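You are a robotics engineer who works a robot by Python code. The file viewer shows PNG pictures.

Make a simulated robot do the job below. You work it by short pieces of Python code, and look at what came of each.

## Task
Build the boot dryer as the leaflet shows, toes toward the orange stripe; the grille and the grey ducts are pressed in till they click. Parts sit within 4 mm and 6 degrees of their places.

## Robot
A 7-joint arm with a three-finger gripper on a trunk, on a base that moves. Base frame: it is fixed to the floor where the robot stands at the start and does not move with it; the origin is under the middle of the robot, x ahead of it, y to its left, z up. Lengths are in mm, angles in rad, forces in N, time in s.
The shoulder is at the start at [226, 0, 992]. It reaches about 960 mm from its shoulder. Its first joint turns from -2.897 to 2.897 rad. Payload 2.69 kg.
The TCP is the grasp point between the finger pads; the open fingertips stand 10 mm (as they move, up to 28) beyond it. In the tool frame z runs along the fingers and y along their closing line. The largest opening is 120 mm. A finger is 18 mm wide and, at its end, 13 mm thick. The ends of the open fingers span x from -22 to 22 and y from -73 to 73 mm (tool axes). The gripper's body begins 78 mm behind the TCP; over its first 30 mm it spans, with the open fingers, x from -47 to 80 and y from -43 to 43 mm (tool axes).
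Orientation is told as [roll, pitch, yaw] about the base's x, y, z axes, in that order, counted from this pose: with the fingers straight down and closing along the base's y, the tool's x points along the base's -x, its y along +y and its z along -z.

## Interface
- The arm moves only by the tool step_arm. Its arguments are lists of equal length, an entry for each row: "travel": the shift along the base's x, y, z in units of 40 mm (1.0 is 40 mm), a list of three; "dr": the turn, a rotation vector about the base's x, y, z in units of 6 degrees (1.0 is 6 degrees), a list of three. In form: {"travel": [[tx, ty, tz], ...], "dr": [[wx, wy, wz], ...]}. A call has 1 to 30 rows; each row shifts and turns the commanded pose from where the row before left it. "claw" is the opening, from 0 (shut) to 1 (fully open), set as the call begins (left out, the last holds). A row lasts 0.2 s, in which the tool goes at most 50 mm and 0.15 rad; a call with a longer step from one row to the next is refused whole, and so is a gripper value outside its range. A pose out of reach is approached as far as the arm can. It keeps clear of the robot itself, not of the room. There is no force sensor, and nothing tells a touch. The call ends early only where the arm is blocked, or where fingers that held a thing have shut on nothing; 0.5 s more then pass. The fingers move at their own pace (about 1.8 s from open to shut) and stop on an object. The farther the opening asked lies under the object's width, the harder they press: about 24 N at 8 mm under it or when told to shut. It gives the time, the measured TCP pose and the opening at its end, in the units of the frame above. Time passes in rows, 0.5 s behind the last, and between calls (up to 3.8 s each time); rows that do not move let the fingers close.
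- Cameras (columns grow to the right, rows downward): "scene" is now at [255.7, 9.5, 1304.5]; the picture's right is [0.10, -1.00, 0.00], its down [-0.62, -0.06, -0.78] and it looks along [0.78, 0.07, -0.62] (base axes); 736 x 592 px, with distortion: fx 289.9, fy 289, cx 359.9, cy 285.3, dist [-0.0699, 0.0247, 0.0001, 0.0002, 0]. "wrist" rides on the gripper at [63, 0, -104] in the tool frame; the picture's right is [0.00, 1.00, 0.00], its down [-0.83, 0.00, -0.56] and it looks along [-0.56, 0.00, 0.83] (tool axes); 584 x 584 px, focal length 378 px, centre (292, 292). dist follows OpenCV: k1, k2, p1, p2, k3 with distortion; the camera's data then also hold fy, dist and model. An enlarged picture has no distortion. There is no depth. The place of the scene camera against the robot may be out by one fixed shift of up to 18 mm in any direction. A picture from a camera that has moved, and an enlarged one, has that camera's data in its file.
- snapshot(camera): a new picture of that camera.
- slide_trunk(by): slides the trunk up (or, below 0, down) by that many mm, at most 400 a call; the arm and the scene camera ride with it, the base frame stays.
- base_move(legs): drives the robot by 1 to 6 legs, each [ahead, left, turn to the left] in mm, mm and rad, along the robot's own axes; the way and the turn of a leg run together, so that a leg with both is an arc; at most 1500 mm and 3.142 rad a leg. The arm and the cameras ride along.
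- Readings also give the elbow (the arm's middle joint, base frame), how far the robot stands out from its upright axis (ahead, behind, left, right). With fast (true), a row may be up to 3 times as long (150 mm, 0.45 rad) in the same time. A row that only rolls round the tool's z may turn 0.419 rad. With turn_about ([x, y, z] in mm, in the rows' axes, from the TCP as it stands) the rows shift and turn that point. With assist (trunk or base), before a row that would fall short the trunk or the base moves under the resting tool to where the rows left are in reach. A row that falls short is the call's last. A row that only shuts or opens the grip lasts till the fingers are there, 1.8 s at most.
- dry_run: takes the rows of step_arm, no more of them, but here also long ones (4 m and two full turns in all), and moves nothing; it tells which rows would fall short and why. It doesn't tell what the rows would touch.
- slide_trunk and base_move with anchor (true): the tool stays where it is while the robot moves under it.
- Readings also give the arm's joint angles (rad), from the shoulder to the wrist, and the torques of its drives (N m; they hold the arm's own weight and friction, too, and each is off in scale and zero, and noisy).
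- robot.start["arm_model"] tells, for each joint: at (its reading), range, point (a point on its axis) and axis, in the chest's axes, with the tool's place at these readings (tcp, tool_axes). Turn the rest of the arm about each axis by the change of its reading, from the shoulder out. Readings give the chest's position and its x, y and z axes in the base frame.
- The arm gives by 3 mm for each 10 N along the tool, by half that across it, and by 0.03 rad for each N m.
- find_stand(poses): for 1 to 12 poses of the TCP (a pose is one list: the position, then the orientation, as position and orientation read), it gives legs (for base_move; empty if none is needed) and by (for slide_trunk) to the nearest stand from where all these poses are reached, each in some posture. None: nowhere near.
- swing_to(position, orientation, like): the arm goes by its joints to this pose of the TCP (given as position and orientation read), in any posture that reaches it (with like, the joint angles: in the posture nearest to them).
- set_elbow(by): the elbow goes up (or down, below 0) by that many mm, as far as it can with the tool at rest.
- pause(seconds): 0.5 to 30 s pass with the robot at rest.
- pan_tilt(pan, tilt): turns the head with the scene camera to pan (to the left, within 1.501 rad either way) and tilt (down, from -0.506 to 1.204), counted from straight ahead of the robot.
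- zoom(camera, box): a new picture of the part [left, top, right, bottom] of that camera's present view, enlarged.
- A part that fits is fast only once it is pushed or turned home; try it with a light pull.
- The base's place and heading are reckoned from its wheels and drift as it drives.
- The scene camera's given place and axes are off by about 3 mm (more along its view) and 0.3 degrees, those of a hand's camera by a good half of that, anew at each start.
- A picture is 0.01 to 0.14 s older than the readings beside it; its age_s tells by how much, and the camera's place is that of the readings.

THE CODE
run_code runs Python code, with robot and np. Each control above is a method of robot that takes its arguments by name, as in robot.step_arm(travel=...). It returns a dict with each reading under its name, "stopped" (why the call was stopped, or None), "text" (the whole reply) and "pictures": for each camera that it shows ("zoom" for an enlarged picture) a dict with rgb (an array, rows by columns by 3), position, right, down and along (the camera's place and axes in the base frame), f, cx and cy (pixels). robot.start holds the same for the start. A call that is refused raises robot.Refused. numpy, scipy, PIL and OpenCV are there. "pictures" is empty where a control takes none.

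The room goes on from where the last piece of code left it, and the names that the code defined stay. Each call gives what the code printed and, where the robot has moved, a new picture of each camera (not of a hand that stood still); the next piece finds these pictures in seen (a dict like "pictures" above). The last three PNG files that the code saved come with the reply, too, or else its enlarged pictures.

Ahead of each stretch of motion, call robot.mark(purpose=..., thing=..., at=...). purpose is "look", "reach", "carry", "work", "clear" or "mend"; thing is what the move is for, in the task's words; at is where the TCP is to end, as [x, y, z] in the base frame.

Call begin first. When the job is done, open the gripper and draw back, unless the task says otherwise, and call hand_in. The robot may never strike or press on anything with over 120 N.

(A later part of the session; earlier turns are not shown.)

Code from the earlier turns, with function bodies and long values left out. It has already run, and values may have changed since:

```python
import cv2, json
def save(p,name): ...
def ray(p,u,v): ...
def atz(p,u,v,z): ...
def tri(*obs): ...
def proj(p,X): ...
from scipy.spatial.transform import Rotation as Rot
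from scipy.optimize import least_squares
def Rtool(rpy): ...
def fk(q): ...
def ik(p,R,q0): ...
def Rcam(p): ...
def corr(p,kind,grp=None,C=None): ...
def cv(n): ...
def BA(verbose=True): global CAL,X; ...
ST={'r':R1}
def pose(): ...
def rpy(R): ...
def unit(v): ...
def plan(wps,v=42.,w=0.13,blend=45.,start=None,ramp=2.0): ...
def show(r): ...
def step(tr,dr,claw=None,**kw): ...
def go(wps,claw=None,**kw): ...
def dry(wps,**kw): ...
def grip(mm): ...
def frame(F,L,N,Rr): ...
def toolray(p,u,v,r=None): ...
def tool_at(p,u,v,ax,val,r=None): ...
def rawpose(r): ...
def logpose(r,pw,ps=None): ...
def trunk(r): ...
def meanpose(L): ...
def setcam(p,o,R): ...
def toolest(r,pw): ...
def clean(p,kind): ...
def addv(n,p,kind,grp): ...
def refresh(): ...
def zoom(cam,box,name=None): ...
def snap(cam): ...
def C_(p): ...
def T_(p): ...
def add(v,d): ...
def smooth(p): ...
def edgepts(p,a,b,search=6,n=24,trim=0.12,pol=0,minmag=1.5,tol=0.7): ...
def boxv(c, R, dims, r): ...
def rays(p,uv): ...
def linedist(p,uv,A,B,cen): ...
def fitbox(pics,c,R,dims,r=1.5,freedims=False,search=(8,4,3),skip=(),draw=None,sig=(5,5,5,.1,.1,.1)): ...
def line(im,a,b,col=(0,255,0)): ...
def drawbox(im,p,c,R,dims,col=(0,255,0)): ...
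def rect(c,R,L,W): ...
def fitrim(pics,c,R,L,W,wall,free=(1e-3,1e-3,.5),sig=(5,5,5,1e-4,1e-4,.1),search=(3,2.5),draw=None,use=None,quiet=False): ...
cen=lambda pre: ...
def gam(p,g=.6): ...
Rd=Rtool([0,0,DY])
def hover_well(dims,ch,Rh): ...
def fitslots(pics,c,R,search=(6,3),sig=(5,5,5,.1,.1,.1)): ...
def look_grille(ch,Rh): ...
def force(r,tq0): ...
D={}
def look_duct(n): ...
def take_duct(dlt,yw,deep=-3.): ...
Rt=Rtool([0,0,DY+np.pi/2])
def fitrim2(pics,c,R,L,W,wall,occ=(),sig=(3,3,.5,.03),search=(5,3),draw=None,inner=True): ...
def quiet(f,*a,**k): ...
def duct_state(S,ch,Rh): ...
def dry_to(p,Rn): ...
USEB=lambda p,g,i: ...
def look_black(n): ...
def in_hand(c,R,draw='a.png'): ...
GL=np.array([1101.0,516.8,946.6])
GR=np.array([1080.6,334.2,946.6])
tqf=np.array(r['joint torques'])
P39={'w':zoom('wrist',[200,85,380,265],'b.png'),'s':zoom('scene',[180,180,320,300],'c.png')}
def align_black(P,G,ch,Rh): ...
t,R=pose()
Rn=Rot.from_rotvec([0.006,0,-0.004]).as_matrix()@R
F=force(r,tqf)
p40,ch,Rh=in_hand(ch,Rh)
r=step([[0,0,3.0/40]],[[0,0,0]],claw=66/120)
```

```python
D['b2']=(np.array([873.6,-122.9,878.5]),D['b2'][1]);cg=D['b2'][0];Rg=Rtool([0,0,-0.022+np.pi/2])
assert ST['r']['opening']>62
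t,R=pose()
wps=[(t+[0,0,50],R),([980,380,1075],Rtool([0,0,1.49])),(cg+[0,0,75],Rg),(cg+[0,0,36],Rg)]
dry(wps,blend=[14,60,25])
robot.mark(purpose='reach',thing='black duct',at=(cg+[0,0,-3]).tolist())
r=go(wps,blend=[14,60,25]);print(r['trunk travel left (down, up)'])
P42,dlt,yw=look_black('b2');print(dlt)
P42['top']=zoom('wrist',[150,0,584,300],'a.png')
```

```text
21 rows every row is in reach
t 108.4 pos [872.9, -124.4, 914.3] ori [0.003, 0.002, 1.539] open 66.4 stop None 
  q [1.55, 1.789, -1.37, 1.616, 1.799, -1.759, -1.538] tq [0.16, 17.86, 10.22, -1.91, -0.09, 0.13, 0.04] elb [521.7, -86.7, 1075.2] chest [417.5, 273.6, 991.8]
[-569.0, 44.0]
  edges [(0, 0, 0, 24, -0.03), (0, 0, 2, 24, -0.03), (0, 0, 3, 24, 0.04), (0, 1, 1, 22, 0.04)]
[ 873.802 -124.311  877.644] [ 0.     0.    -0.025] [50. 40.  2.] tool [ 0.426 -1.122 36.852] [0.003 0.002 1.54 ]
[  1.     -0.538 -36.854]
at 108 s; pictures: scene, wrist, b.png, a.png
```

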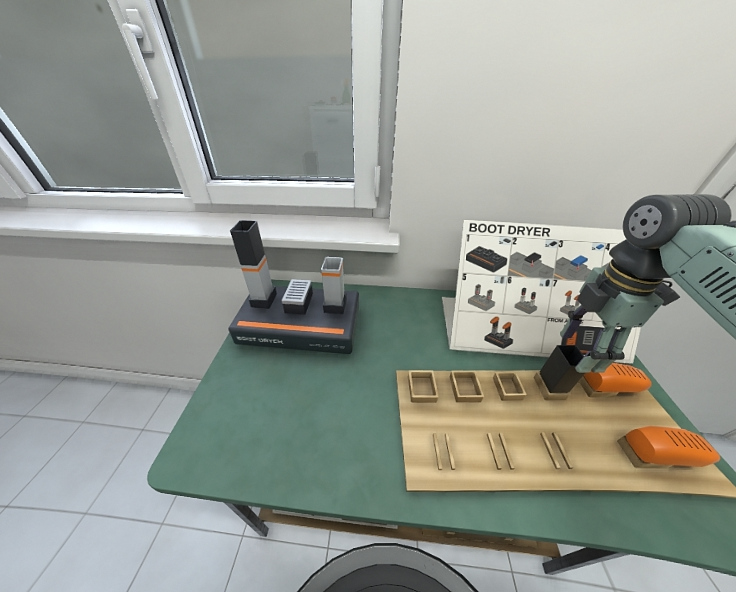

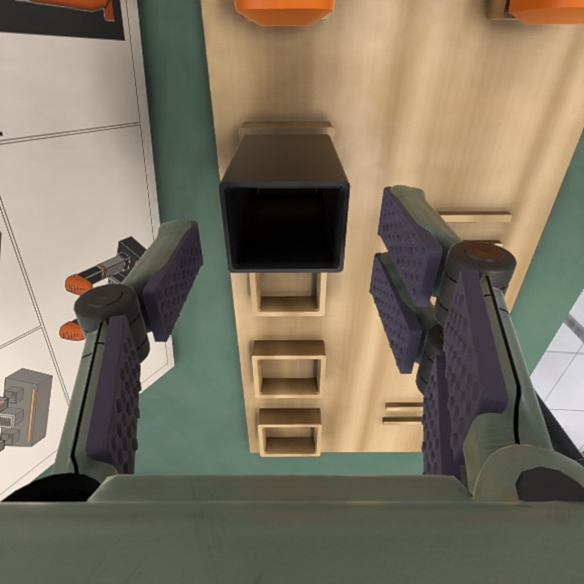

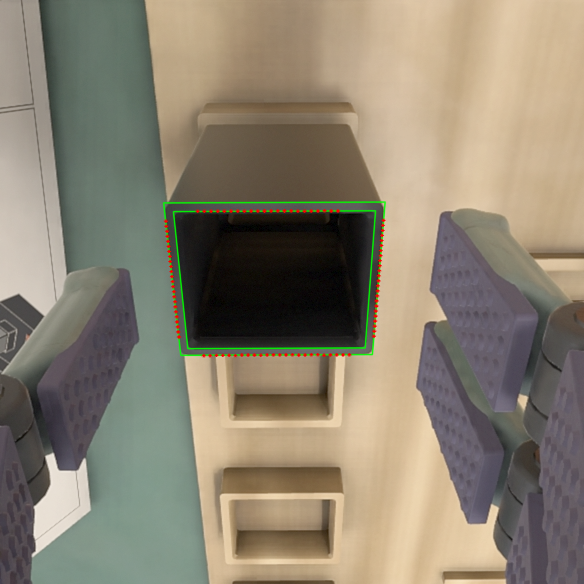

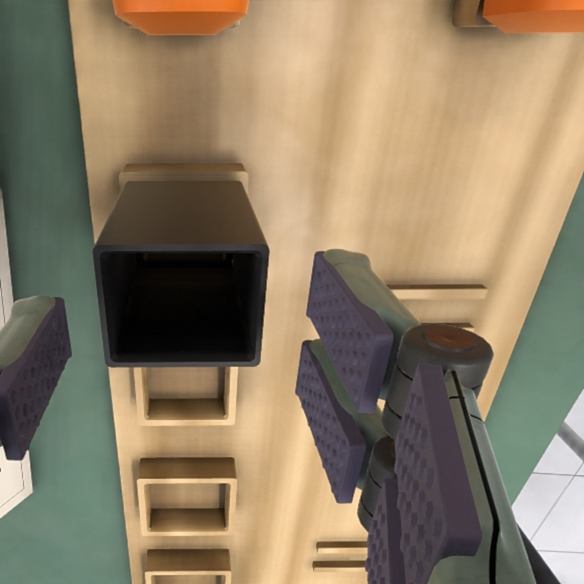

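```python
logpose(r,P42['w'],snap('scene'))
P42['s']=zoom('scene',[575,335,665,407]);P42['col']=zoom('scene',[205,205,355,325])
p43,ch,Rh=take_duct(dlt,yw)
assert abs(ST['r']['opening']-50)<1.5 and np.linalg.norm(ch-[0.3,0,-3])<3
t,R=pose();tg=GR+[0,0,12+109]-Rt@ch
wps=[(t+[0,0,80],R),([900,90,1030],Rtool([0,0,1.52])),([1005,265,1090],Rt),(tg+[0,0,24],Rt),(tg,Rt)]
robot.mark(purpose='carry',thing='black duct',at=(tg-[0,0,36]).tolist())
r=go(wps,blend=[35,80,50,16],v=38,ramp=2.5);tqf=np.array(r['joint torques'])
P44={'w':zoom('wrist',[200,85,380,265]),'s':zoom('scene',[260,185,400,305])}
p44,ch,Rh=in_hand(ch,Rh,draw='c.png')
align_black(P44,GR,ch,Rh)
```

```text
t 109.6 pos [873.8, -123.7, 874.4] ori [0.004, 0.001, 1.549] open 62.4 stop None 
  q [1.559, 1.74, -1.424, 1.655, 1.751, -1.705, -1.534] tq [-0.1, 17.84, 10.24, -1.76, -0.1, 0.17, 0.09] elb [519.8, -94.1, 1056.4] chest [417.5, 273.5, 991.9]
t 110.3 pos [873.7, -123.6, 874.4] ori [0.004, 0.001, 1.549] open 50.0 stop None 
  q [1.559, 1.74, -1.424, 1.655, 1.751, -1.705, -1.534] tq [0.24, 17.37, 10.11, -1.61, -0.07, 0.09, 0.03] elb [519.8, -94.1, 1056.4] chest [417.5, 273.6, 991.9]
  edges [(0, 0, 3, 24, -0.02), (0, 1, 0, 20, 0.01), (0, 1, 1, 24, -0.02), (0, 1, 2, 24, 0.01)]
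in hand [-0.247  0.057 -2.959] axis [ 0.001 -0.     1.   ] x [0. 1. 0.] [50. 40.  2.]
t 114.5 pos [1081.1, 334.8, 1064.0] ori [-0.003, -0.001, 1.463] open 50.0 stop None 
  q [0.412, 2.084, -1.436, 1.122, 1.997, -1.89, -0.75] tq [0.27, 18.92, 8.36, -3.68, 0.13, -0.02, -0.06] elb [803.2, 142.5, 1171.7] chest [415.9, 272.4, 992.8]
  edges [(0, 0, 3, 22, 0.0), (0, 1, 0, 21, -0.0), (0, 1, 1, 24, -0.0), (0, 1, 2, 24, -0.0)]
in hand [-0.337  0.028 -2.816] axis [ 0.001 -0.001  1.   ] x [-0.     1.     0.001] [50. 40.  2.]
[1080.678  334.143 1064.907] [-0.003 -0.     1.463]
  edges [(0, 0, 1, 12, -0.1), (0, 1, 5, 11, 0.28), (0, 4, 5, 16, -0.05), (1, 0, 1, 24, -0.02), (1, 1, 5, 19, -0.05), (1, 5, 7, 24, -0.02), (1, 6, 7, 17, 0.01)]
body [1080.229  334.301 1067.725] [-0.    -0.008 -0.105] [50.    40.    85.179] bottom [1081.105  334.203  957.729]
  edges [(0, 0, 0, -0.01), (0, 0, 1, 0.04), (0, 0, 3, 0.03)]
[1082.364  333.88   946.672] [ 0.     0.    -0.112]
  edges [(0, 0, 0, 0.06), (0, 0, 1, 0.0), (0, 0, 2, 0.06)]
[1080.175  333.56   946.739] [ 0.     0.    -0.111]
correction [ -0.93   -0.643 -10.989]
at 115 s; pictures: scene, wrist, c.png, a.png, b.png
```

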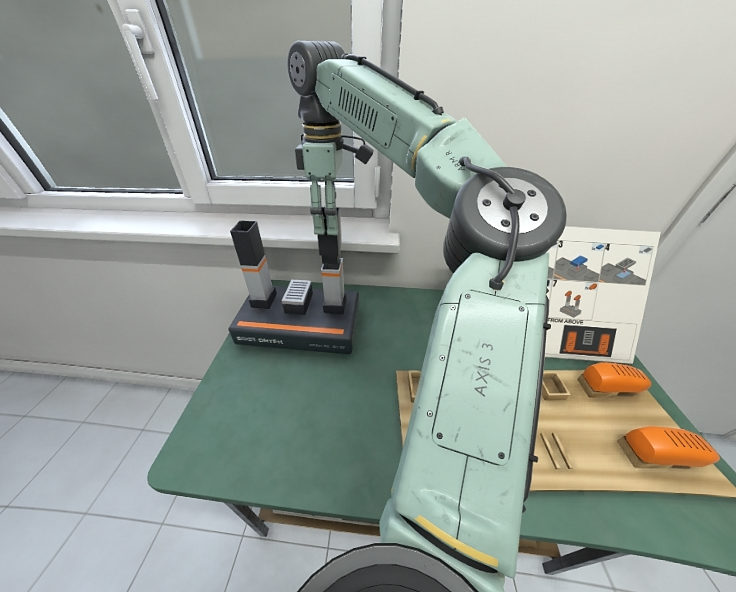

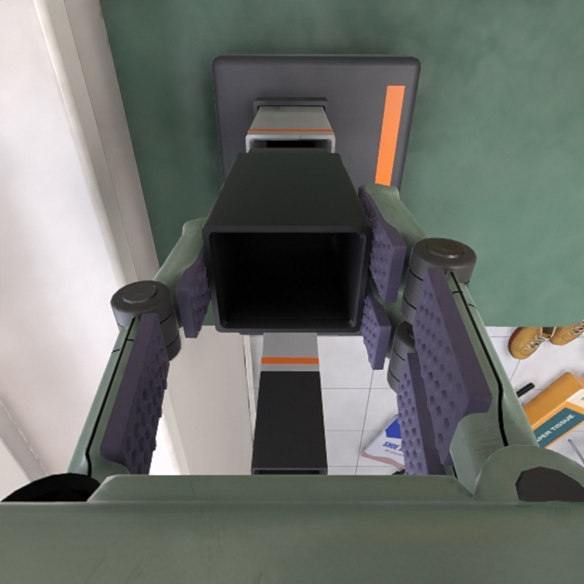

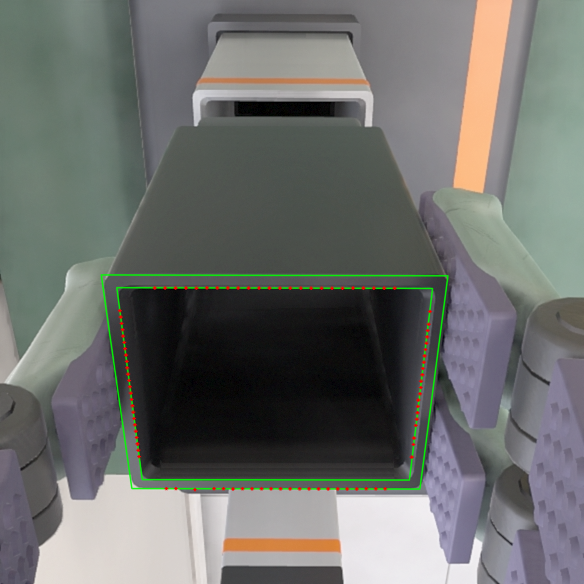

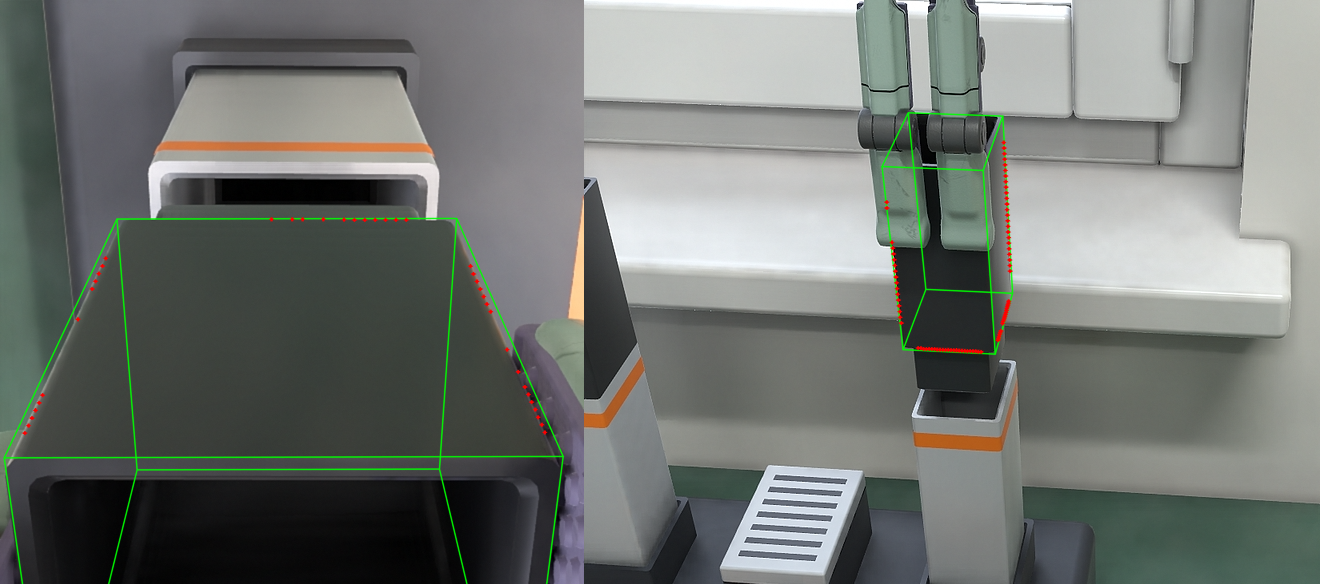

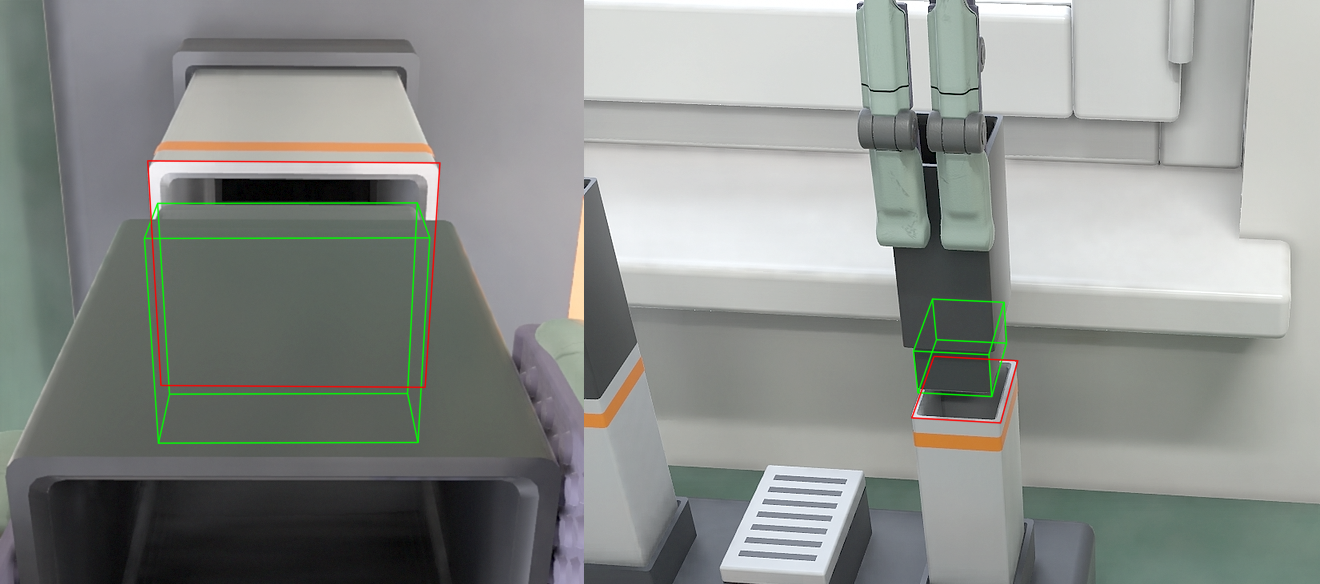

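```python
t,R=pose();Rn=Rot.from_rotvec([0,0.003,-0.004]).as_matrix()@R
r=go([(t+[-0.4,-0.7,-8],Rn),(t+[-0.4,-0.7,-22],None)],v=8,blend=3);F=force(r,tqf);print(F)
assert F[2]>-6
r=step([[0,0,-7/40],[0,0,-7/40],[0,0,-3.5/40]],[[0,0,0]]*3);F=force(r,tqf);print(F)
P45={'w':zoom('wrist',[200,85,380,265],'b.png'),'s':zoom('scene',[270,200,390,296],'c.png'),'t':zoom('scene',[570,340,730,475],'a.png')}
```

```text
t 115.8 pos [1081.2, 333.7, 1044.8] ori [-0.001, -0.001, 1.463] open 50.0 stop None 
  q [0.436, 2.051, -1.435, 1.185, 1.981, -1.859, -0.726] tq [0.19, 18.71, 8.61, -3.6, -0.13, 0.16, -0.02] elb [807.2, 130.3, 1162.1] chest [415.8, 272.4, 992.8]
[1.112 0.108 0.334]
t 116.7 pos [1080.7, 333.9, 1029.4] ori [0.0, -0.003, 1.464] open 50.0 stop None 
  q [0.452, 2.039, -1.452, 1.218, 1.984, -1.827, -0.717] tq [0.45, 15.73, 6.13, -2.84, -0.31, -0.08, 0.01] elb [804.5, 121.9, 1158.8] chest [415.5, 272.6, 993.3]
[ 0.867 -0.897 -6.643]
at 117 s; pictures: scene, wrist, b.png, c.png, a.png
```

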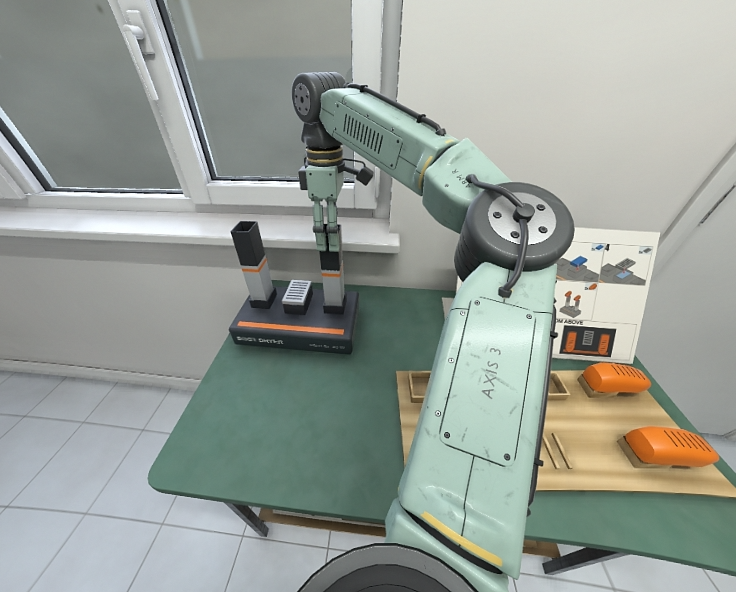

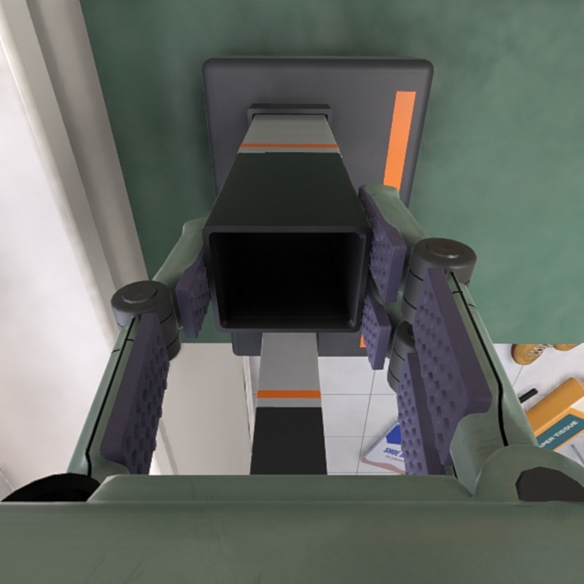

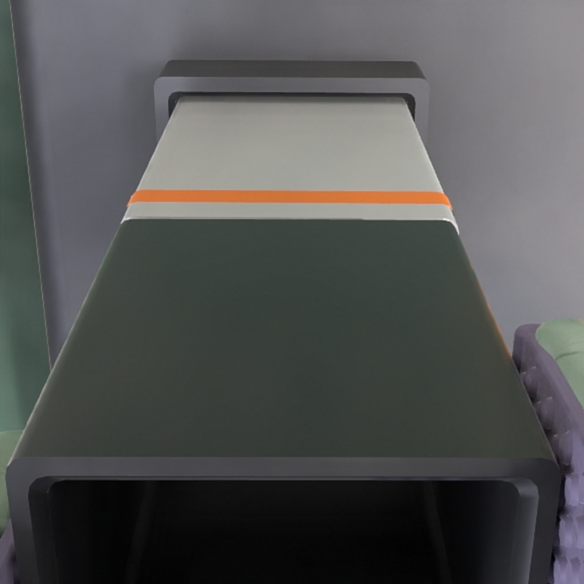

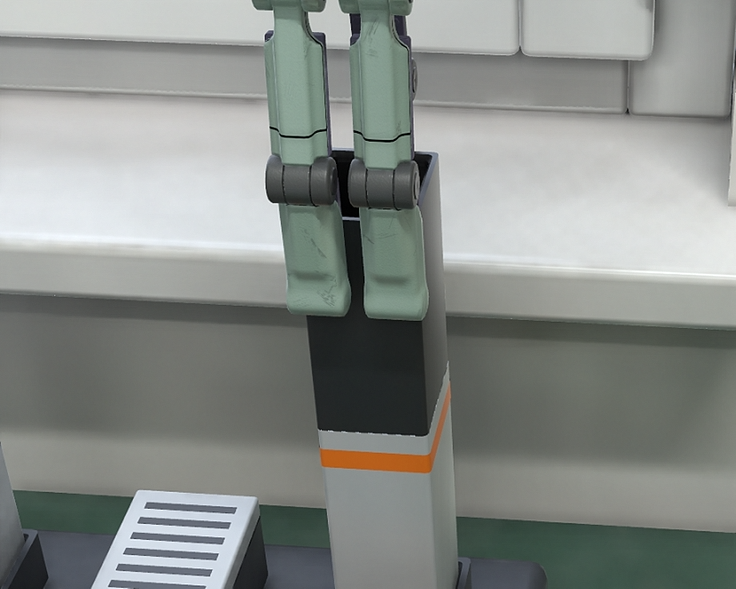

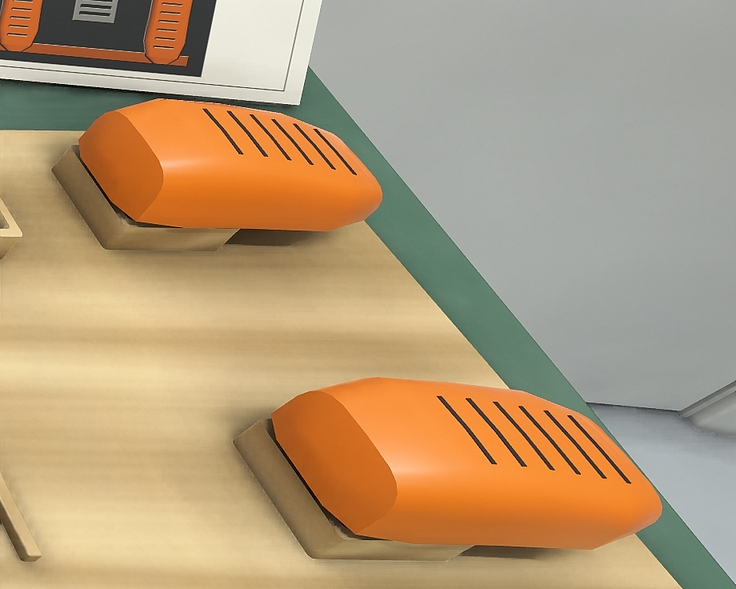

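```python
robot.mark(purpose='clear',thing='black duct',at=[GR[0],GR[1],1080])
r=step([[0,0,3.5/40]],[[0,0,0]],claw=70/120)
D['BR']=(np.array([1080.6,334.2,1031.6]),Rd);P46,dl_,yw=look_black('BR')
refresh();addv('45t',P45['t'],'s','s1')
TT={'N1f':{'t0':(356,338),'W2':(327,340),'s_toe':(357,210),'45t':(438,396)},'N1n':{'t0':(373,391),'W2':(326,297),'s_toe':(434,301),'45t':(495,464)},
'N6f':{'t0':(527,383),'W2':(177,306),'s_toe':(533,236),'45t':(570,415)},'N6n':{'t0':(548,438),'W2':(171,264),'s_toe':(614,326),'45t':(629,483)},
'F1f':{'t0':(281,101),'45t':(204,108)},'F1n':{'t0':(295,141),'W2':(332,498),'45t':(241,154)},'F6f':{'t0':(431,141),'W2':(203,497),'45t':(316,128)},'F6n':{'t0':(447,182),'W2':(199,465),'45t':(355,174)},
'hN_l':{'t0':(222,532),'45t':(310,560),'W2':(420,160)},'hN_r':{'t0':(385,544),'45t':(446,561),'W2':(290,157)},
'hF_l':{'t0':(168,275),'45t':(105,250),'W2':(413,362)},'hF_r':{'t0':(306,284),'45t':(219,251),'W2':(300,360)},
'hF_rtop':{'t0':(320,248),'45t':(240,230),'W2':(297,394)},'heel_n':{'t0':(249,487),'45t':(358,535),'s_toe':(248,397),'W2':(415,201)}}
TX={}
for k,o in TT.items():
    TX[k],e=tri(*[(cv(v),*uv) for v,uv in o.items()]);print(k,TX[k].round(1),np.round(e,1))
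p=C_(P42['top'])
for z in (792,800,810,820): print(z,[atz(p,*uv,z).round(1) for uv in [(146,35),(213,35),(113,10),(249,10)]])
```

```text
t 117.5 pos [1080.9, 333.7, 1029.3] ori [0.0, -0.003, 1.464] open 70.4 stop None 
  q [0.452, 2.039, -1.45, 1.218, 1.984, -1.829, -0.716] tq [0.05, 19.3, 8.13, -3.06, -0.04, 0.12, -0.01] elb [804.5, 121.9, 1158.8] chest [415.9, 272.4, 993.0]
  edges [(0, 0, 0, 24, -0.12), (0, 0, 2, 24, -0.12), (0, 0, 3, 23, 0.21), (0, 1, 1, 24, 0.16)]
[1079.349  334.589 1030.32 ] [ 0.    -0.    -0.109] [50. 40.  2.] tool [-1.252  1.714 -1.697] [-0.    -0.002  1.463]
N1f [ 754.6 -228.1  832. ] [0.4 0.4 0.2 0.5]
N1n [ 730.2 -227.8  832.3] [0.4 0.3 0.3 0.3]
N6f [ 753.3 -288.3  817.1] [0.5 0.2 0.4 0.3]
N6n [ 729.2 -287.9  816.9] [0.5 0.5 0.3 0.4]
F1f [ 884.2 -230.6  832. ] [0.3 0.3]
F1n [ 859.8 -230.4  832.1] [0.5 0.5 0.7]
F6f [ 882.9 -291.1  817.6] [0.1 0.6 0.7]
F6n [ 858.8 -290.6  817.1] [0.3 0.6 0.8]
hN_l [ 720.5 -192.1  767.7] [0.2 0.6 0.8]
hN_r [ 720.2 -246.5  766.9] [0.9 1.1 0.3]
hF_l [ 849.9 -194.8  768.3] [0.3 0.7 0.9]
hF_r [ 849.2 -248.7  768.2] [0.3 0.8 0.8]
hF_rtop [ 849.6 -248.8  786.8] [0.7 1.4 0.6]
heel_n [ 720.5 -195.   792.3] [0.7 0.1 0.4 0.5]
792 [array([ 885.2, -194.5,  792. ]), array([ 860.7, -193.9,  792. ]), array([ 896.4, -202.2,  792. ]), array([ 847.8, -200.8,  792. ])]
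800 [array([ 884.6, -194.3,  800. ]), array([ 861. , -193.7,  800. ]), array([ 895.5, -201.7,  800. ]), array([ 848.6, -200.4,  800. ])]
810 [array([ 883.9, -194.1,  810. ]), array([ 861.4, -193.4,  810. ]), array([ 894.3, -201.1,  810. ]), array([ 849.5, -199.8,  810. ])]
820 [array([ 883.2, -193.8,  820. ]), array([ 861.8, -193.2,  820. ]), array([ 893.1, -200.5,  820. ]), array([ 850.5, -199.3,  820. ])]
at 118 s; pictures: scene, wrist, b.png
```

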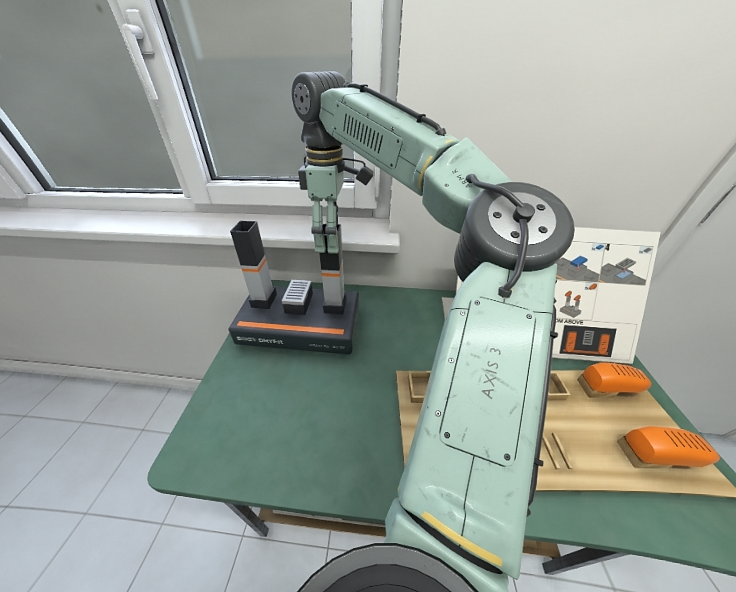

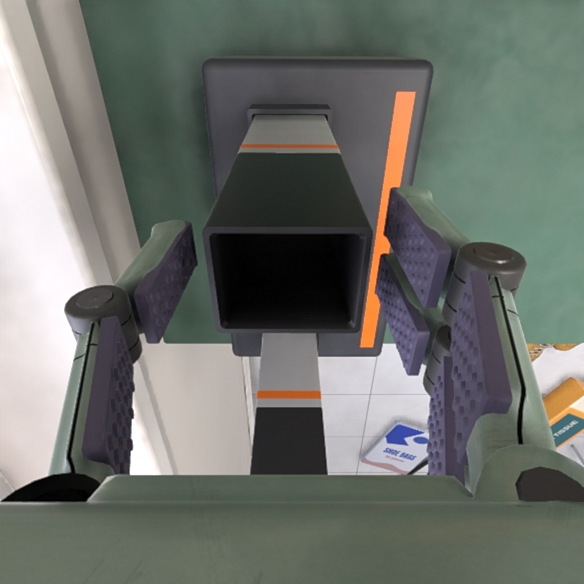

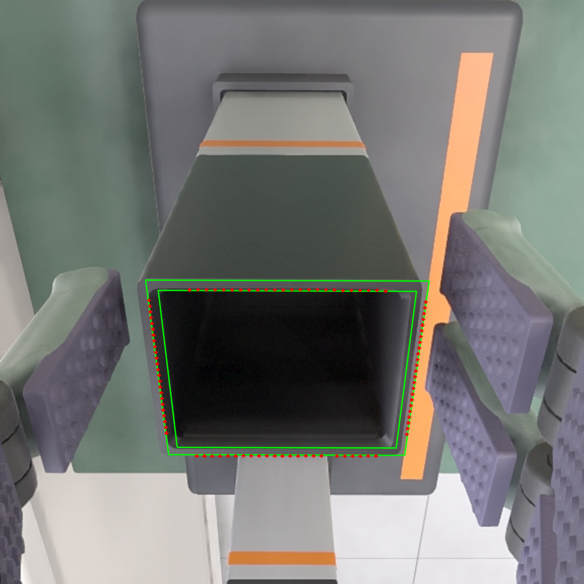

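```python
r=robot.slide_trunk(by=42);ST['r']=r;show(r);print(r['trunk travel left (down, up)'])
assert r['position'][2]>1067
Rg=Rtool([0,0,-0.022+np.pi/2])
gF=np.array([871.7,-243.,822.]);gN=np.array([742.1,-240.4,822.])
t,R=pose()
wps=[([1010,230,1078],R),(gF+[0,0,95],Rg),(gF+[0,0,48],Rg)]
dry(wps,blend=[50,30])
robot.mark(purpose='reach',thing='toe',at=gF.tolist())
r=go(wps,blend=[50,30])
P47={'w':zoom('wrist',[130,20,460,350],'a.png'),'s':zoom('scene',[570,340,690,436],'b.png'),'col':zoom('scene',[205,215,375,351],'c.png')};logpose(r,P47['w'])
print(P47['s']['position'],clean(P47['s'],'s')['position'])
```

```text
t 118.7 pos [1080.3, 333.2, 1069.3] ori [0.002, -0.003, 1.464] open 70.4 stop None 
  q [0.454, 2.044, -1.457, 1.22, 1.991, -1.824, -0.717] tq [-0.64, 18.84, 8.91, -3.59, 0.06, 0.01, 0.01] elb [805.3, 126.1, 1200.3] chest [417.3, 272.2, 1034.2]
[-611.0, 2.0]
18 rows every row is in reach
t 122.8 pos [872.7, -241.0, 871.9] ori [-0.006, 0.003, 1.541] open 70.4 stop None 
  q [1.491, 1.641, -1.468, 1.274, 1.607, -1.684, -1.855] tq [0.47, 21.1, 9.1, -0.28, -0.1, 0.12, 0.04] elb [542.9, -96.4, 1063.5] chest [417.2, 272.3, 1034.6]
[ 546.8  268.5 1346.3] [ 546.468  268.495 1346.151]
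at 123 s; pictures: scene, wrist, a.png, b.png, c.png
```

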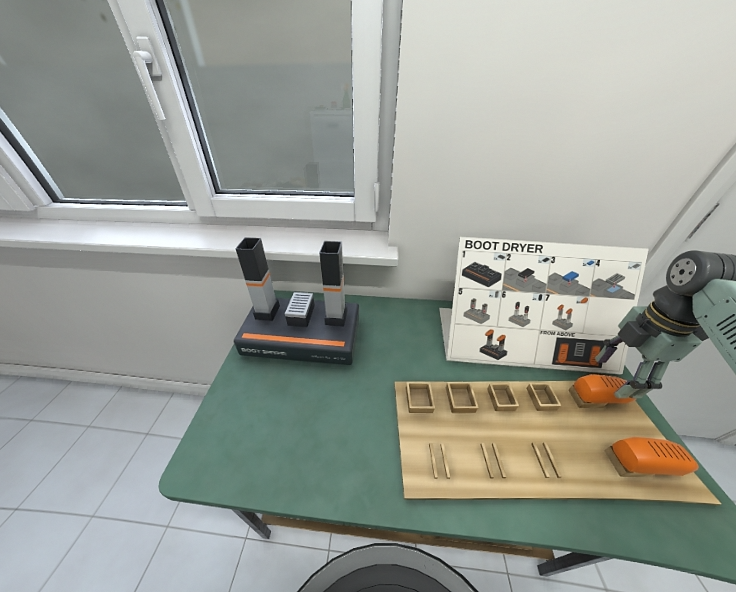

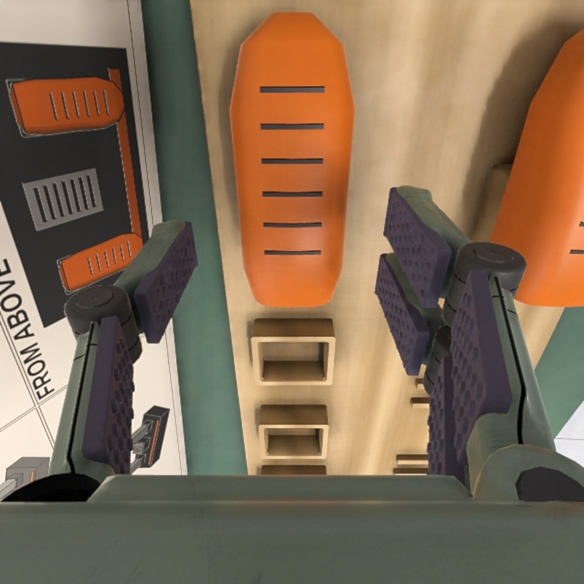

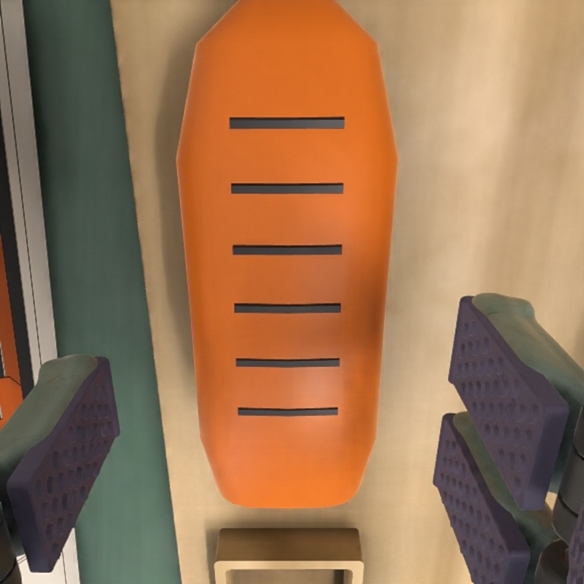

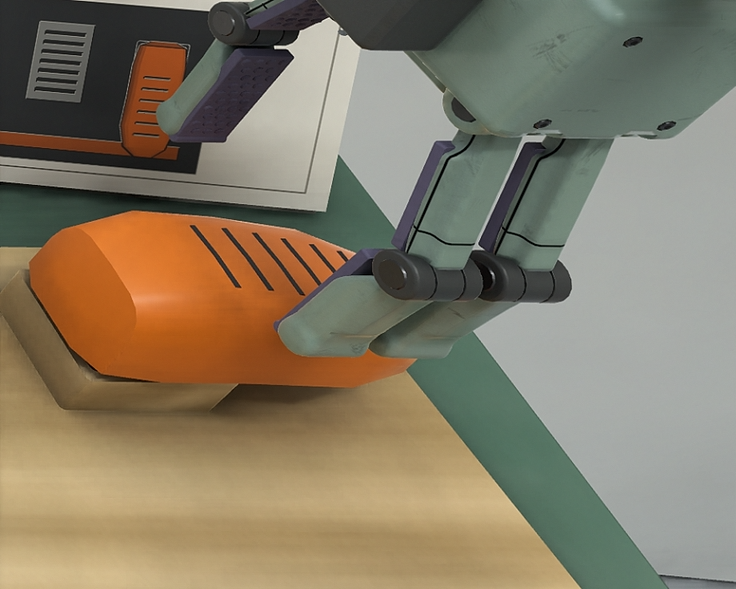

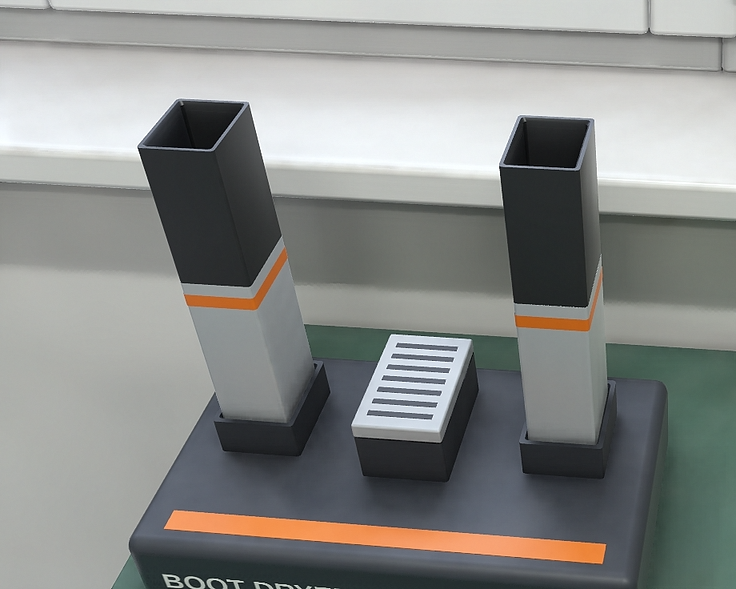

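```python
def toe_slots(p):
    im=np.asarray(p['rgb'],float);o=(im[...,0]-im[...,2])/(im[...,0]+im[...,2]+1)
    m=(o>0.45).astype(np.uint8);n,lab,st,_=cv2.connectedComponentsWithStats(1-m,connectivity=4);out=[]
    for k in range(1,n):
        x,y,w,h,a=st[k]
        if w>50 and h<w*.3 and a>150 and x>3 and y>3 and x+w<im.shape[1]-3 and abs(x+w/2-p['cx'])<60:
            sub=im[y-3:y+h+3,x-4:x+w+4];d=sub[...,0]-sub[...,2];bg=np.median(np.r_[d[0],d[-1]]);bg=(d[0]+d[-1])/2
            wgt=np.clip(1-d/bg[None,:],0,1);wgt[wgt<.12]=0
            col=wgt.sum(0);full=np.median(col[6:-6]);xs=np.arange(len(col))+x-4
            cy=(wgt*(np.arange(len(wgt))+y-3)[:,None]).sum(0)/np.maximum(col,1e-6)
            l=xs[9]-.5-col[:9].sum()/np.mean(col[9:13]);rr=xs[-10]+.5+col[-9:].sum()/np.mean(col[-13:-9])
            out.append([[l,cy[7:16].mean()],[rr,cy[-16:-7].mean()]])
    out=np.array(sorted(out,key=lambda s:-s[0][1]));return out
S_=toe_slots(P47['w']);print(S_.reshape(-1,4))
p=C_(P47['w']);t,R=toolest(r,P47['w'])
zs=832.1-3.0*np.arange(6)
Wd=np.array([[atz(p,*uv,z) for uv in s] for s,z in zip(S_,zs)]);print(Wd.mean(1),np.linalg.norm(Wd[:,0]-Wd[:,1],axis=1))
print('width',[np.linalg.norm(atz(p,*a,z)-atz(p,*b,z)) for a,b,z in [((200,435),(376,437),812),((176,158),(399,158),803)]],atz(p,288,436,812),atz(p,288,158,803))
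print('holder b2 near edge',atz(p,288,560,787),atz(p,288,529,767.5), t,rpy(R))
```

```text
[[233.985 307.79  340.029 307.69 ]
 [232.387 249.564 341.237 249.366]
 [230.834 188.17  342.803 187.958]
 [229.174 122.719 343.968 122.354]]
[[ 871.055 -255.856  832.1  ]
 [ 870.797 -267.645  829.1  ]
 [ 870.495 -279.384  826.1  ]
 [ 870.243 -291.21   823.1  ]] [23.438 23.398 23.394 23.285]
width [np.float64(49.76277005734133), np.float64(52.54099210756936)] [ 872.036 -211.73   812.   ] [ 870.255 -281.882  803.   ]
holder b2 near edge [ 873.849 -144.704  787.   ] [ 873.93  -144.042  767.5  ] [ 873.093 -241.243  871.578] [-0.005  0.002  1.541]
at 123 s; pictures: none, as the robot has not moved
```

```python
import inspect
def toe_slots(p):
    im=np.asarray(p['rgb'],float);d0=im[...,0]-im[...,2]
    m=(d0>0.5*cv2.dilate(d0,np.ones((25,1)))).astype(np.uint8)|(cv2.erode(cv2.dilate(d0,np.ones((25,1))),np.ones((25,1)))<70)
    n,lab,st,_=cv2.connectedComponentsWithStats((1-m).astype(np.uint8),connectivity=4);out=[]
    for k in range(1,n):
        x,y,w,h,a=st[k]
        if 60<w<230 and h<w*.2 and a>150 and y>4 and y+h<im.shape[0]-4 and abs(x+w/2-p['cx'])<40:
            d=d0[y-3:y+h+3,x-4:x+w+4];bg=(d[0]+d[-1])/2
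            wgt=np.clip(1-d/bg[None,:],0,1);wgt[wgt<.12]=0
            col=wgt.sum(0);xs=np.arange(len(col))+x-4
            cy=(wgt*(np.arange(len(wgt))+y-3)[:,None]).sum(0)/np.maximum(col,1e-6)
            l=xs[9]-.5-col[:9].sum()/np.mean(col[9:13]);rr=xs[-10]+.5+col[-9:].sum()/np.mean(col[-13:-9])
            out.append([[l,cy[7:16].mean()],[rr,cy[-16:-7].mean()]])
    return np.array(sorted(out,key=lambda s:-s[0][1]))
S_=toe_slots(P47['w']);print(S_.reshape(-1,4))
Wd=np.array([[atz(p,*uv,z) for uv in s] for s,z in zip(S_,zs)]);print(Wd.mean(1),np.linalg.norm(Wd[:,0]-Wd[:,1],axis=1))
# heights by triangulation with the head camera's earlier pictures
h45=[((204,108),(241,154)),((227,110),(267,157)),((250,114),(290,161)),((272,118),(313,165)),((294,123),(334,170)),((316,128),(355,174))]
ht0=[((281,101),(295,141)),((312,106),(326,146)),((342,114),(356,154)),((372,123),(387,163)),((401,131),(417,172)),((431,141),(447,182))]
Wt=np.zeros((6,2,3))
for i in range(6):
    for j in range(2):
        Wt[i,j],e=tri((p,*S_[i,j]),(p,*S_[i,j]),(cv('45t'),*h45[i][j]),(cv('t0'),*ht0[i][j]))
    print(Wt[i].mean(0),np.linalg.norm(Wt[i,0]-Wt[i,1]),np.round(e,1))
```

```text
[[237.676 411.237 337.168 410.901]
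 [235.657 362.231 338.988 362.113]
 [233.962 307.697 340.146 307.638]
 [232.366 249.56  341.387 249.39 ]
 [230.818 188.167 342.851 187.96 ]
 [229.152 122.715 344.004 122.362]]
[[ 871.64  -230.206  832.1  ]
 [ 871.374 -241.623  829.1  ]
 [ 871.127 -253.79   826.1  ]
 [ 870.853 -266.083  823.1  ]
 [ 870.549 -278.324  820.1  ]
 [ 870.288 -290.634  817.1  ]] [24.112 24.447 24.445 24.391 24.343 24.21 ]
[ 871.684 -230.274  832.144] 24.23266888514344 [0.1 0.1 0.5 0.6]
[ 871.427 -242.267  830.57 ] 24.500507782491663 [0.1 0.1 0.5 0.5]
[ 871.175 -254.307  827.662] 24.433200038703657 [0.1 0.1 0.5 0.5]
[ 870.914 -266.454  824.478] 24.43816334358748 [0.1 0.1 0.4 0.4]
[ 870.637 -278.432  821.032] 24.38606225343639 [0.  0.  0.6 0.7]
[ 870.391 -290.623  817.321] 24.176595252018412 [0.1 0.1 0.6 0.6]
at 123 s; pictures: none, as the robot has not moved
```

```python
o0=np.array([871.85,-222.3,769.3]);TM=(Wt-o0)@Rg
TM[:,:,0]=TM[:,:,0].mean(1)[:,None];TM[:,:,2]=TM[:,:,2].mean(1)[:,None];TM[:,:,1]-=TM[:,:,1].mean(1)[:,None];print(TM.reshape(6,6))
def toe_pose(c,Rm=np.eye(3),box=[110,0,470,360],name='a.png'):
    pz=zoom('wrist',box,name);S=toe_slots(pz);pT=T_(pz);assert len(S)==6,len(S)
    f=lambda x:np.r_[(proj(pT,x[:3]+TM.reshape(-1,3)@Rot.from_rotvec(x[3:]).as_matrix().T)-S.reshape(-1,2)).ravel()/.3,x[3:]/.03]
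    s=least_squares(f,np.r_[c,Rot.from_matrix(Rm).as_rotvec()]);print('spigot end in tool',s.x[:3],'rot',s.x[3:],'rms',np.sqrt(np.mean(s.fun[:-3]**2))*.3)
    return pz,s.x[:3],Rot.from_rotvec(s.x[3:]).as_matrix()
pz,ch,Rh=toe_pose([-19,0,102])
def take_toe(ch,Rh):
    t,R=pose();Rn=Rtool([0,0,rpy(R@Rh)[2]])
    sl=t+R@(ch+Rh@TM[1].mean(0))       # second slot, straight over the grip point
    go([(sl+Rn@[0.7,0,8.6],Rn)],v=20,claw=64/120)
    r=grip(42);return toe_pose([-20.7,0,52.7])
p48,ch,Rh=take_toe(ch,Rh)
s=zoom('scene',[560,350,680,446],'b.png')
```

```text
[[  7.976 -12.116 -62.844   7.976  12.116 -62.844]
 [ 19.971 -12.25  -61.27   19.971  12.25  -61.27 ]
 [ 32.014 -12.217 -58.362  32.014  12.217 -58.362]
 [ 44.163 -12.219 -55.178  44.163  12.219 -55.178]
 [ 56.145 -12.192 -51.732  56.145  12.192 -51.732]
 [ 68.339 -12.086 -48.021  68.339  12.086 -48.021]]
Traceback (most recent call last):
  File "code79", line 9, in <module>
    pz,ch,Rh=toe_pose([-19,0,102])
             ~~~~~~~~^^^^^^^^^^^^^
  File "code79", line 5, in toe_pose
    pz=zoom('wrist',box,name);S=toe_slots(pz);pT=T_(pz);assert len(S)==6,len(S)
                                                               ^^^^^^^^^
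AssertionError: 7
at 123 s; pictures: a.png
```

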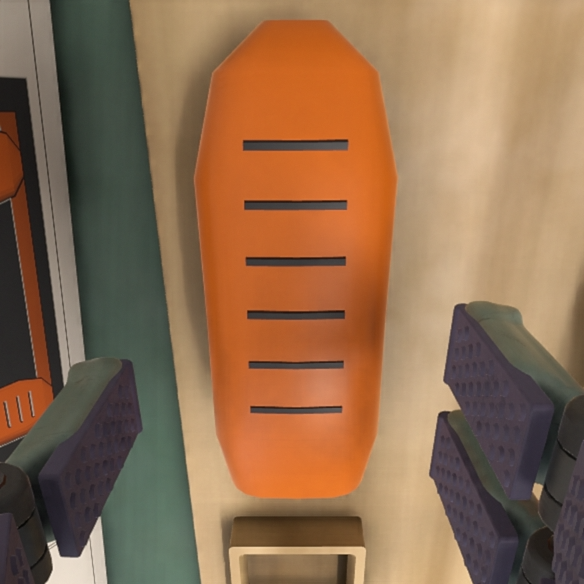

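```python
def toe_pose(c,Rm=np.eye(3),box=[110,0,470,360],name='a.png'):
    pz=zoom('wrist',box,name);S=toe_slots(pz);pT=T_(pz);im=np.asarray(pz['rgb'],float)
    org=lambda u,v:im[int(v),int(u),1]<0.62*im[int(v),int(u),0]
    S=np.array([s for s in S if org(s[:,0].mean(),s[:,1].mean()+14) and org(s[:,0].mean(),s[:,1].mean()-14)]);assert len(S)==6,S
    f=lambda x:np.r_[(proj(pT,x[:3]+TM.reshape(-1,3)@Rot.from_rotvec(x[3:]).as_matrix().T)-S.reshape(-1,2)).ravel()/.3,x[3:]/.03]
    s=least_squares(f,np.r_[c,Rot.from_matrix(Rm).as_rotvec()]);print('spigot end in tool',s.x[:3],'rot',s.x[3:],'rms',np.sqrt(np.mean(s.fun[:-3]**2))*.3)
    return pz,s.x[:3],Rot.from_rotvec(s.x[3:]).as_matrix()
pz,ch,Rh=toe_pose([-19,0,102])
def take_toe(ch,Rh):
    t,R=pose();Rn=Rtool([0,0,rpy(R@Rh)[2]])
    sl=t+R@(ch+Rh@TM[1].mean(0))       # second slot, straight over the grip point
    tg=sl+Rn@[0.7,0,8.6];print(tg);assert np.linalg.norm(tg-t-[0,0,-48])<6
    go([(tg,Rn)],v=20,claw=64/120)
    r=grip(42);return toe_pose([-20.7,0,52.7])
p48,ch,Rh=take_toe(ch,Rh)
s=zoom('scene',[560,350,680,446],'b.png')
```

```text
spigot end in tool [-19.324   2.208 102.222] rot [-0.003 -0.006 -0.007] rms 0.3675785496768611
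[ 870.998 -242.759  822.228]
t 124.2 pos [870.7, -244.9, 821.2] ori [-0.002, 0.001, 1.55] open 64.1 stop None 
  q [1.499, 1.576, -1.52, 1.288, 1.56, -1.618, -1.866] tq [0.97, 20.33, 9.58, 0.17, -0.21, 0.19, 0.07] elb [542.2, -101.3, 1041.1] chest [416.8, 272.3, 1036.5]
t 125.4 pos [870.4, -245.0, 821.1] ori [-0.002, 0.001, 1.55] open 50.7 stop None 
  q [1.499, 1.576, -1.52, 1.288, 1.56, -1.618, -1.866] tq [0.35, 20.81, 9.76, -0.12, -0.1, 0.01, 0.04] elb [542.2, -101.3, 1041.1] chest [416.8, 272.3, 1036.5]
spigot end in tool [-21.916  -0.185  52.274] rot [ 0.001 -0.008  0.008] rms 0.3341394495788904
at 125 s; pictures: scene, wrist, a.png, b.png
```

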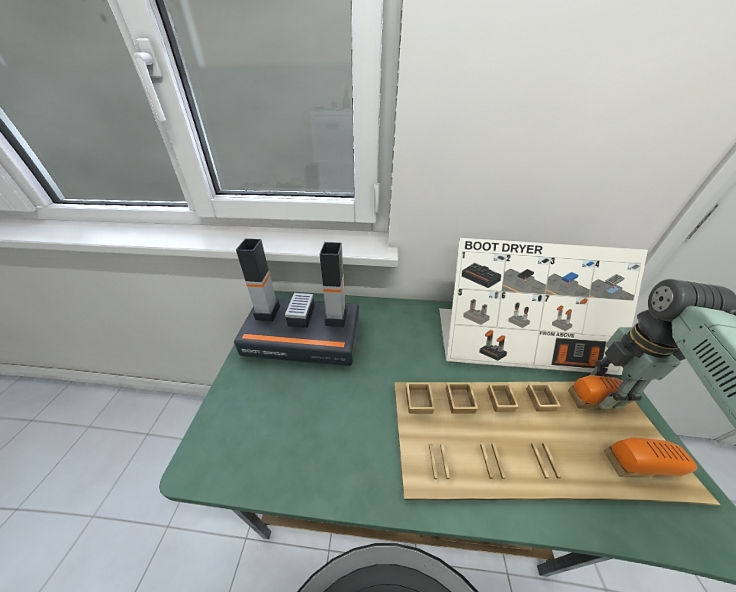

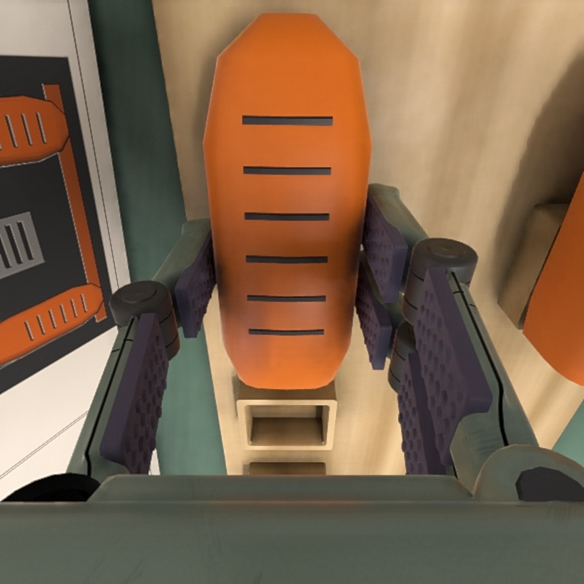

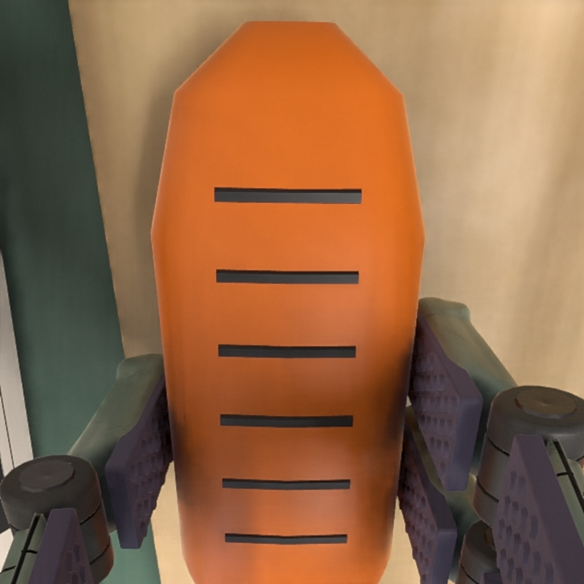

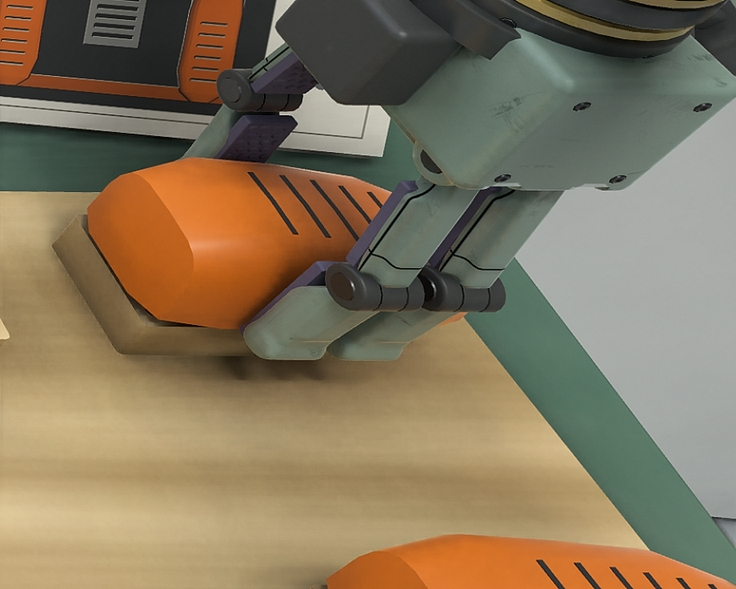

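```python
BL=np.array([1101.0,516.4,1031.5]);BR=np.array([1080.5,334.2,1031.5])
t,R=pose();tg=BL+[0,0,11]-Rd@ch;print(tg)
wps=[(t+[0,0,80],R),([925,100,1080],Rtool([0,0,1.1]))]
dry(wps,blend=[38],v=38,ramp=2.5)
robot.mark(purpose='carry',thing='toe',at=(tg-[0,0,35]).tolist())
r=go(wps,blend=[38],v=38,ramp=2.5)
p49,ch,Rh=toe_pose(ch,Rh);logpose(r,p49)
def zoom_at(Xw,w,name=None):
    u,v=proj(C_(snap('scene')),Xw)[0];return zoom('scene',[u-w/2,v-w*.4,u+w/2,v+w*.4],name)
t,R=toolest(r,p49);s49=zoom_at(t+R@(ch+[25,0,-25]),125)
im=gam(s49,.8).copy();drawbox(im,C_(s49),t+R@(ch-Rh[:,2]*24),R@Rh,[43,33,24]);save(np.concatenate([gam(s49,.8),im],1),'b.png')
h49=zoom('scene',[555,355,645,427],'c.png')
```

```text
[1079.239  519.011 1094.774]
15 rows every row is in reach
t 128.8 pos [925.3, 100.2, 1078.7] ori [0.003, 0.001, 1.103] open 50.7 stop None 
  q [1.271, 2.047, -1.206, 1.721, 2.115, -1.822, -0.599] tq [-0.32, 13.72, 8.55, -4.27, 0.12, 0.02, 0.0] elb [610.0, -42.0, 1209.6] chest [416.1, 272.8, 1034.8]
spigot end in tool [-22.119  -0.315  52.117] rot [ 0.003 -0.012  0.008] rms 0.3529894320283982
at 129 s; pictures: scene, wrist, a.png, b.png, c.png
```

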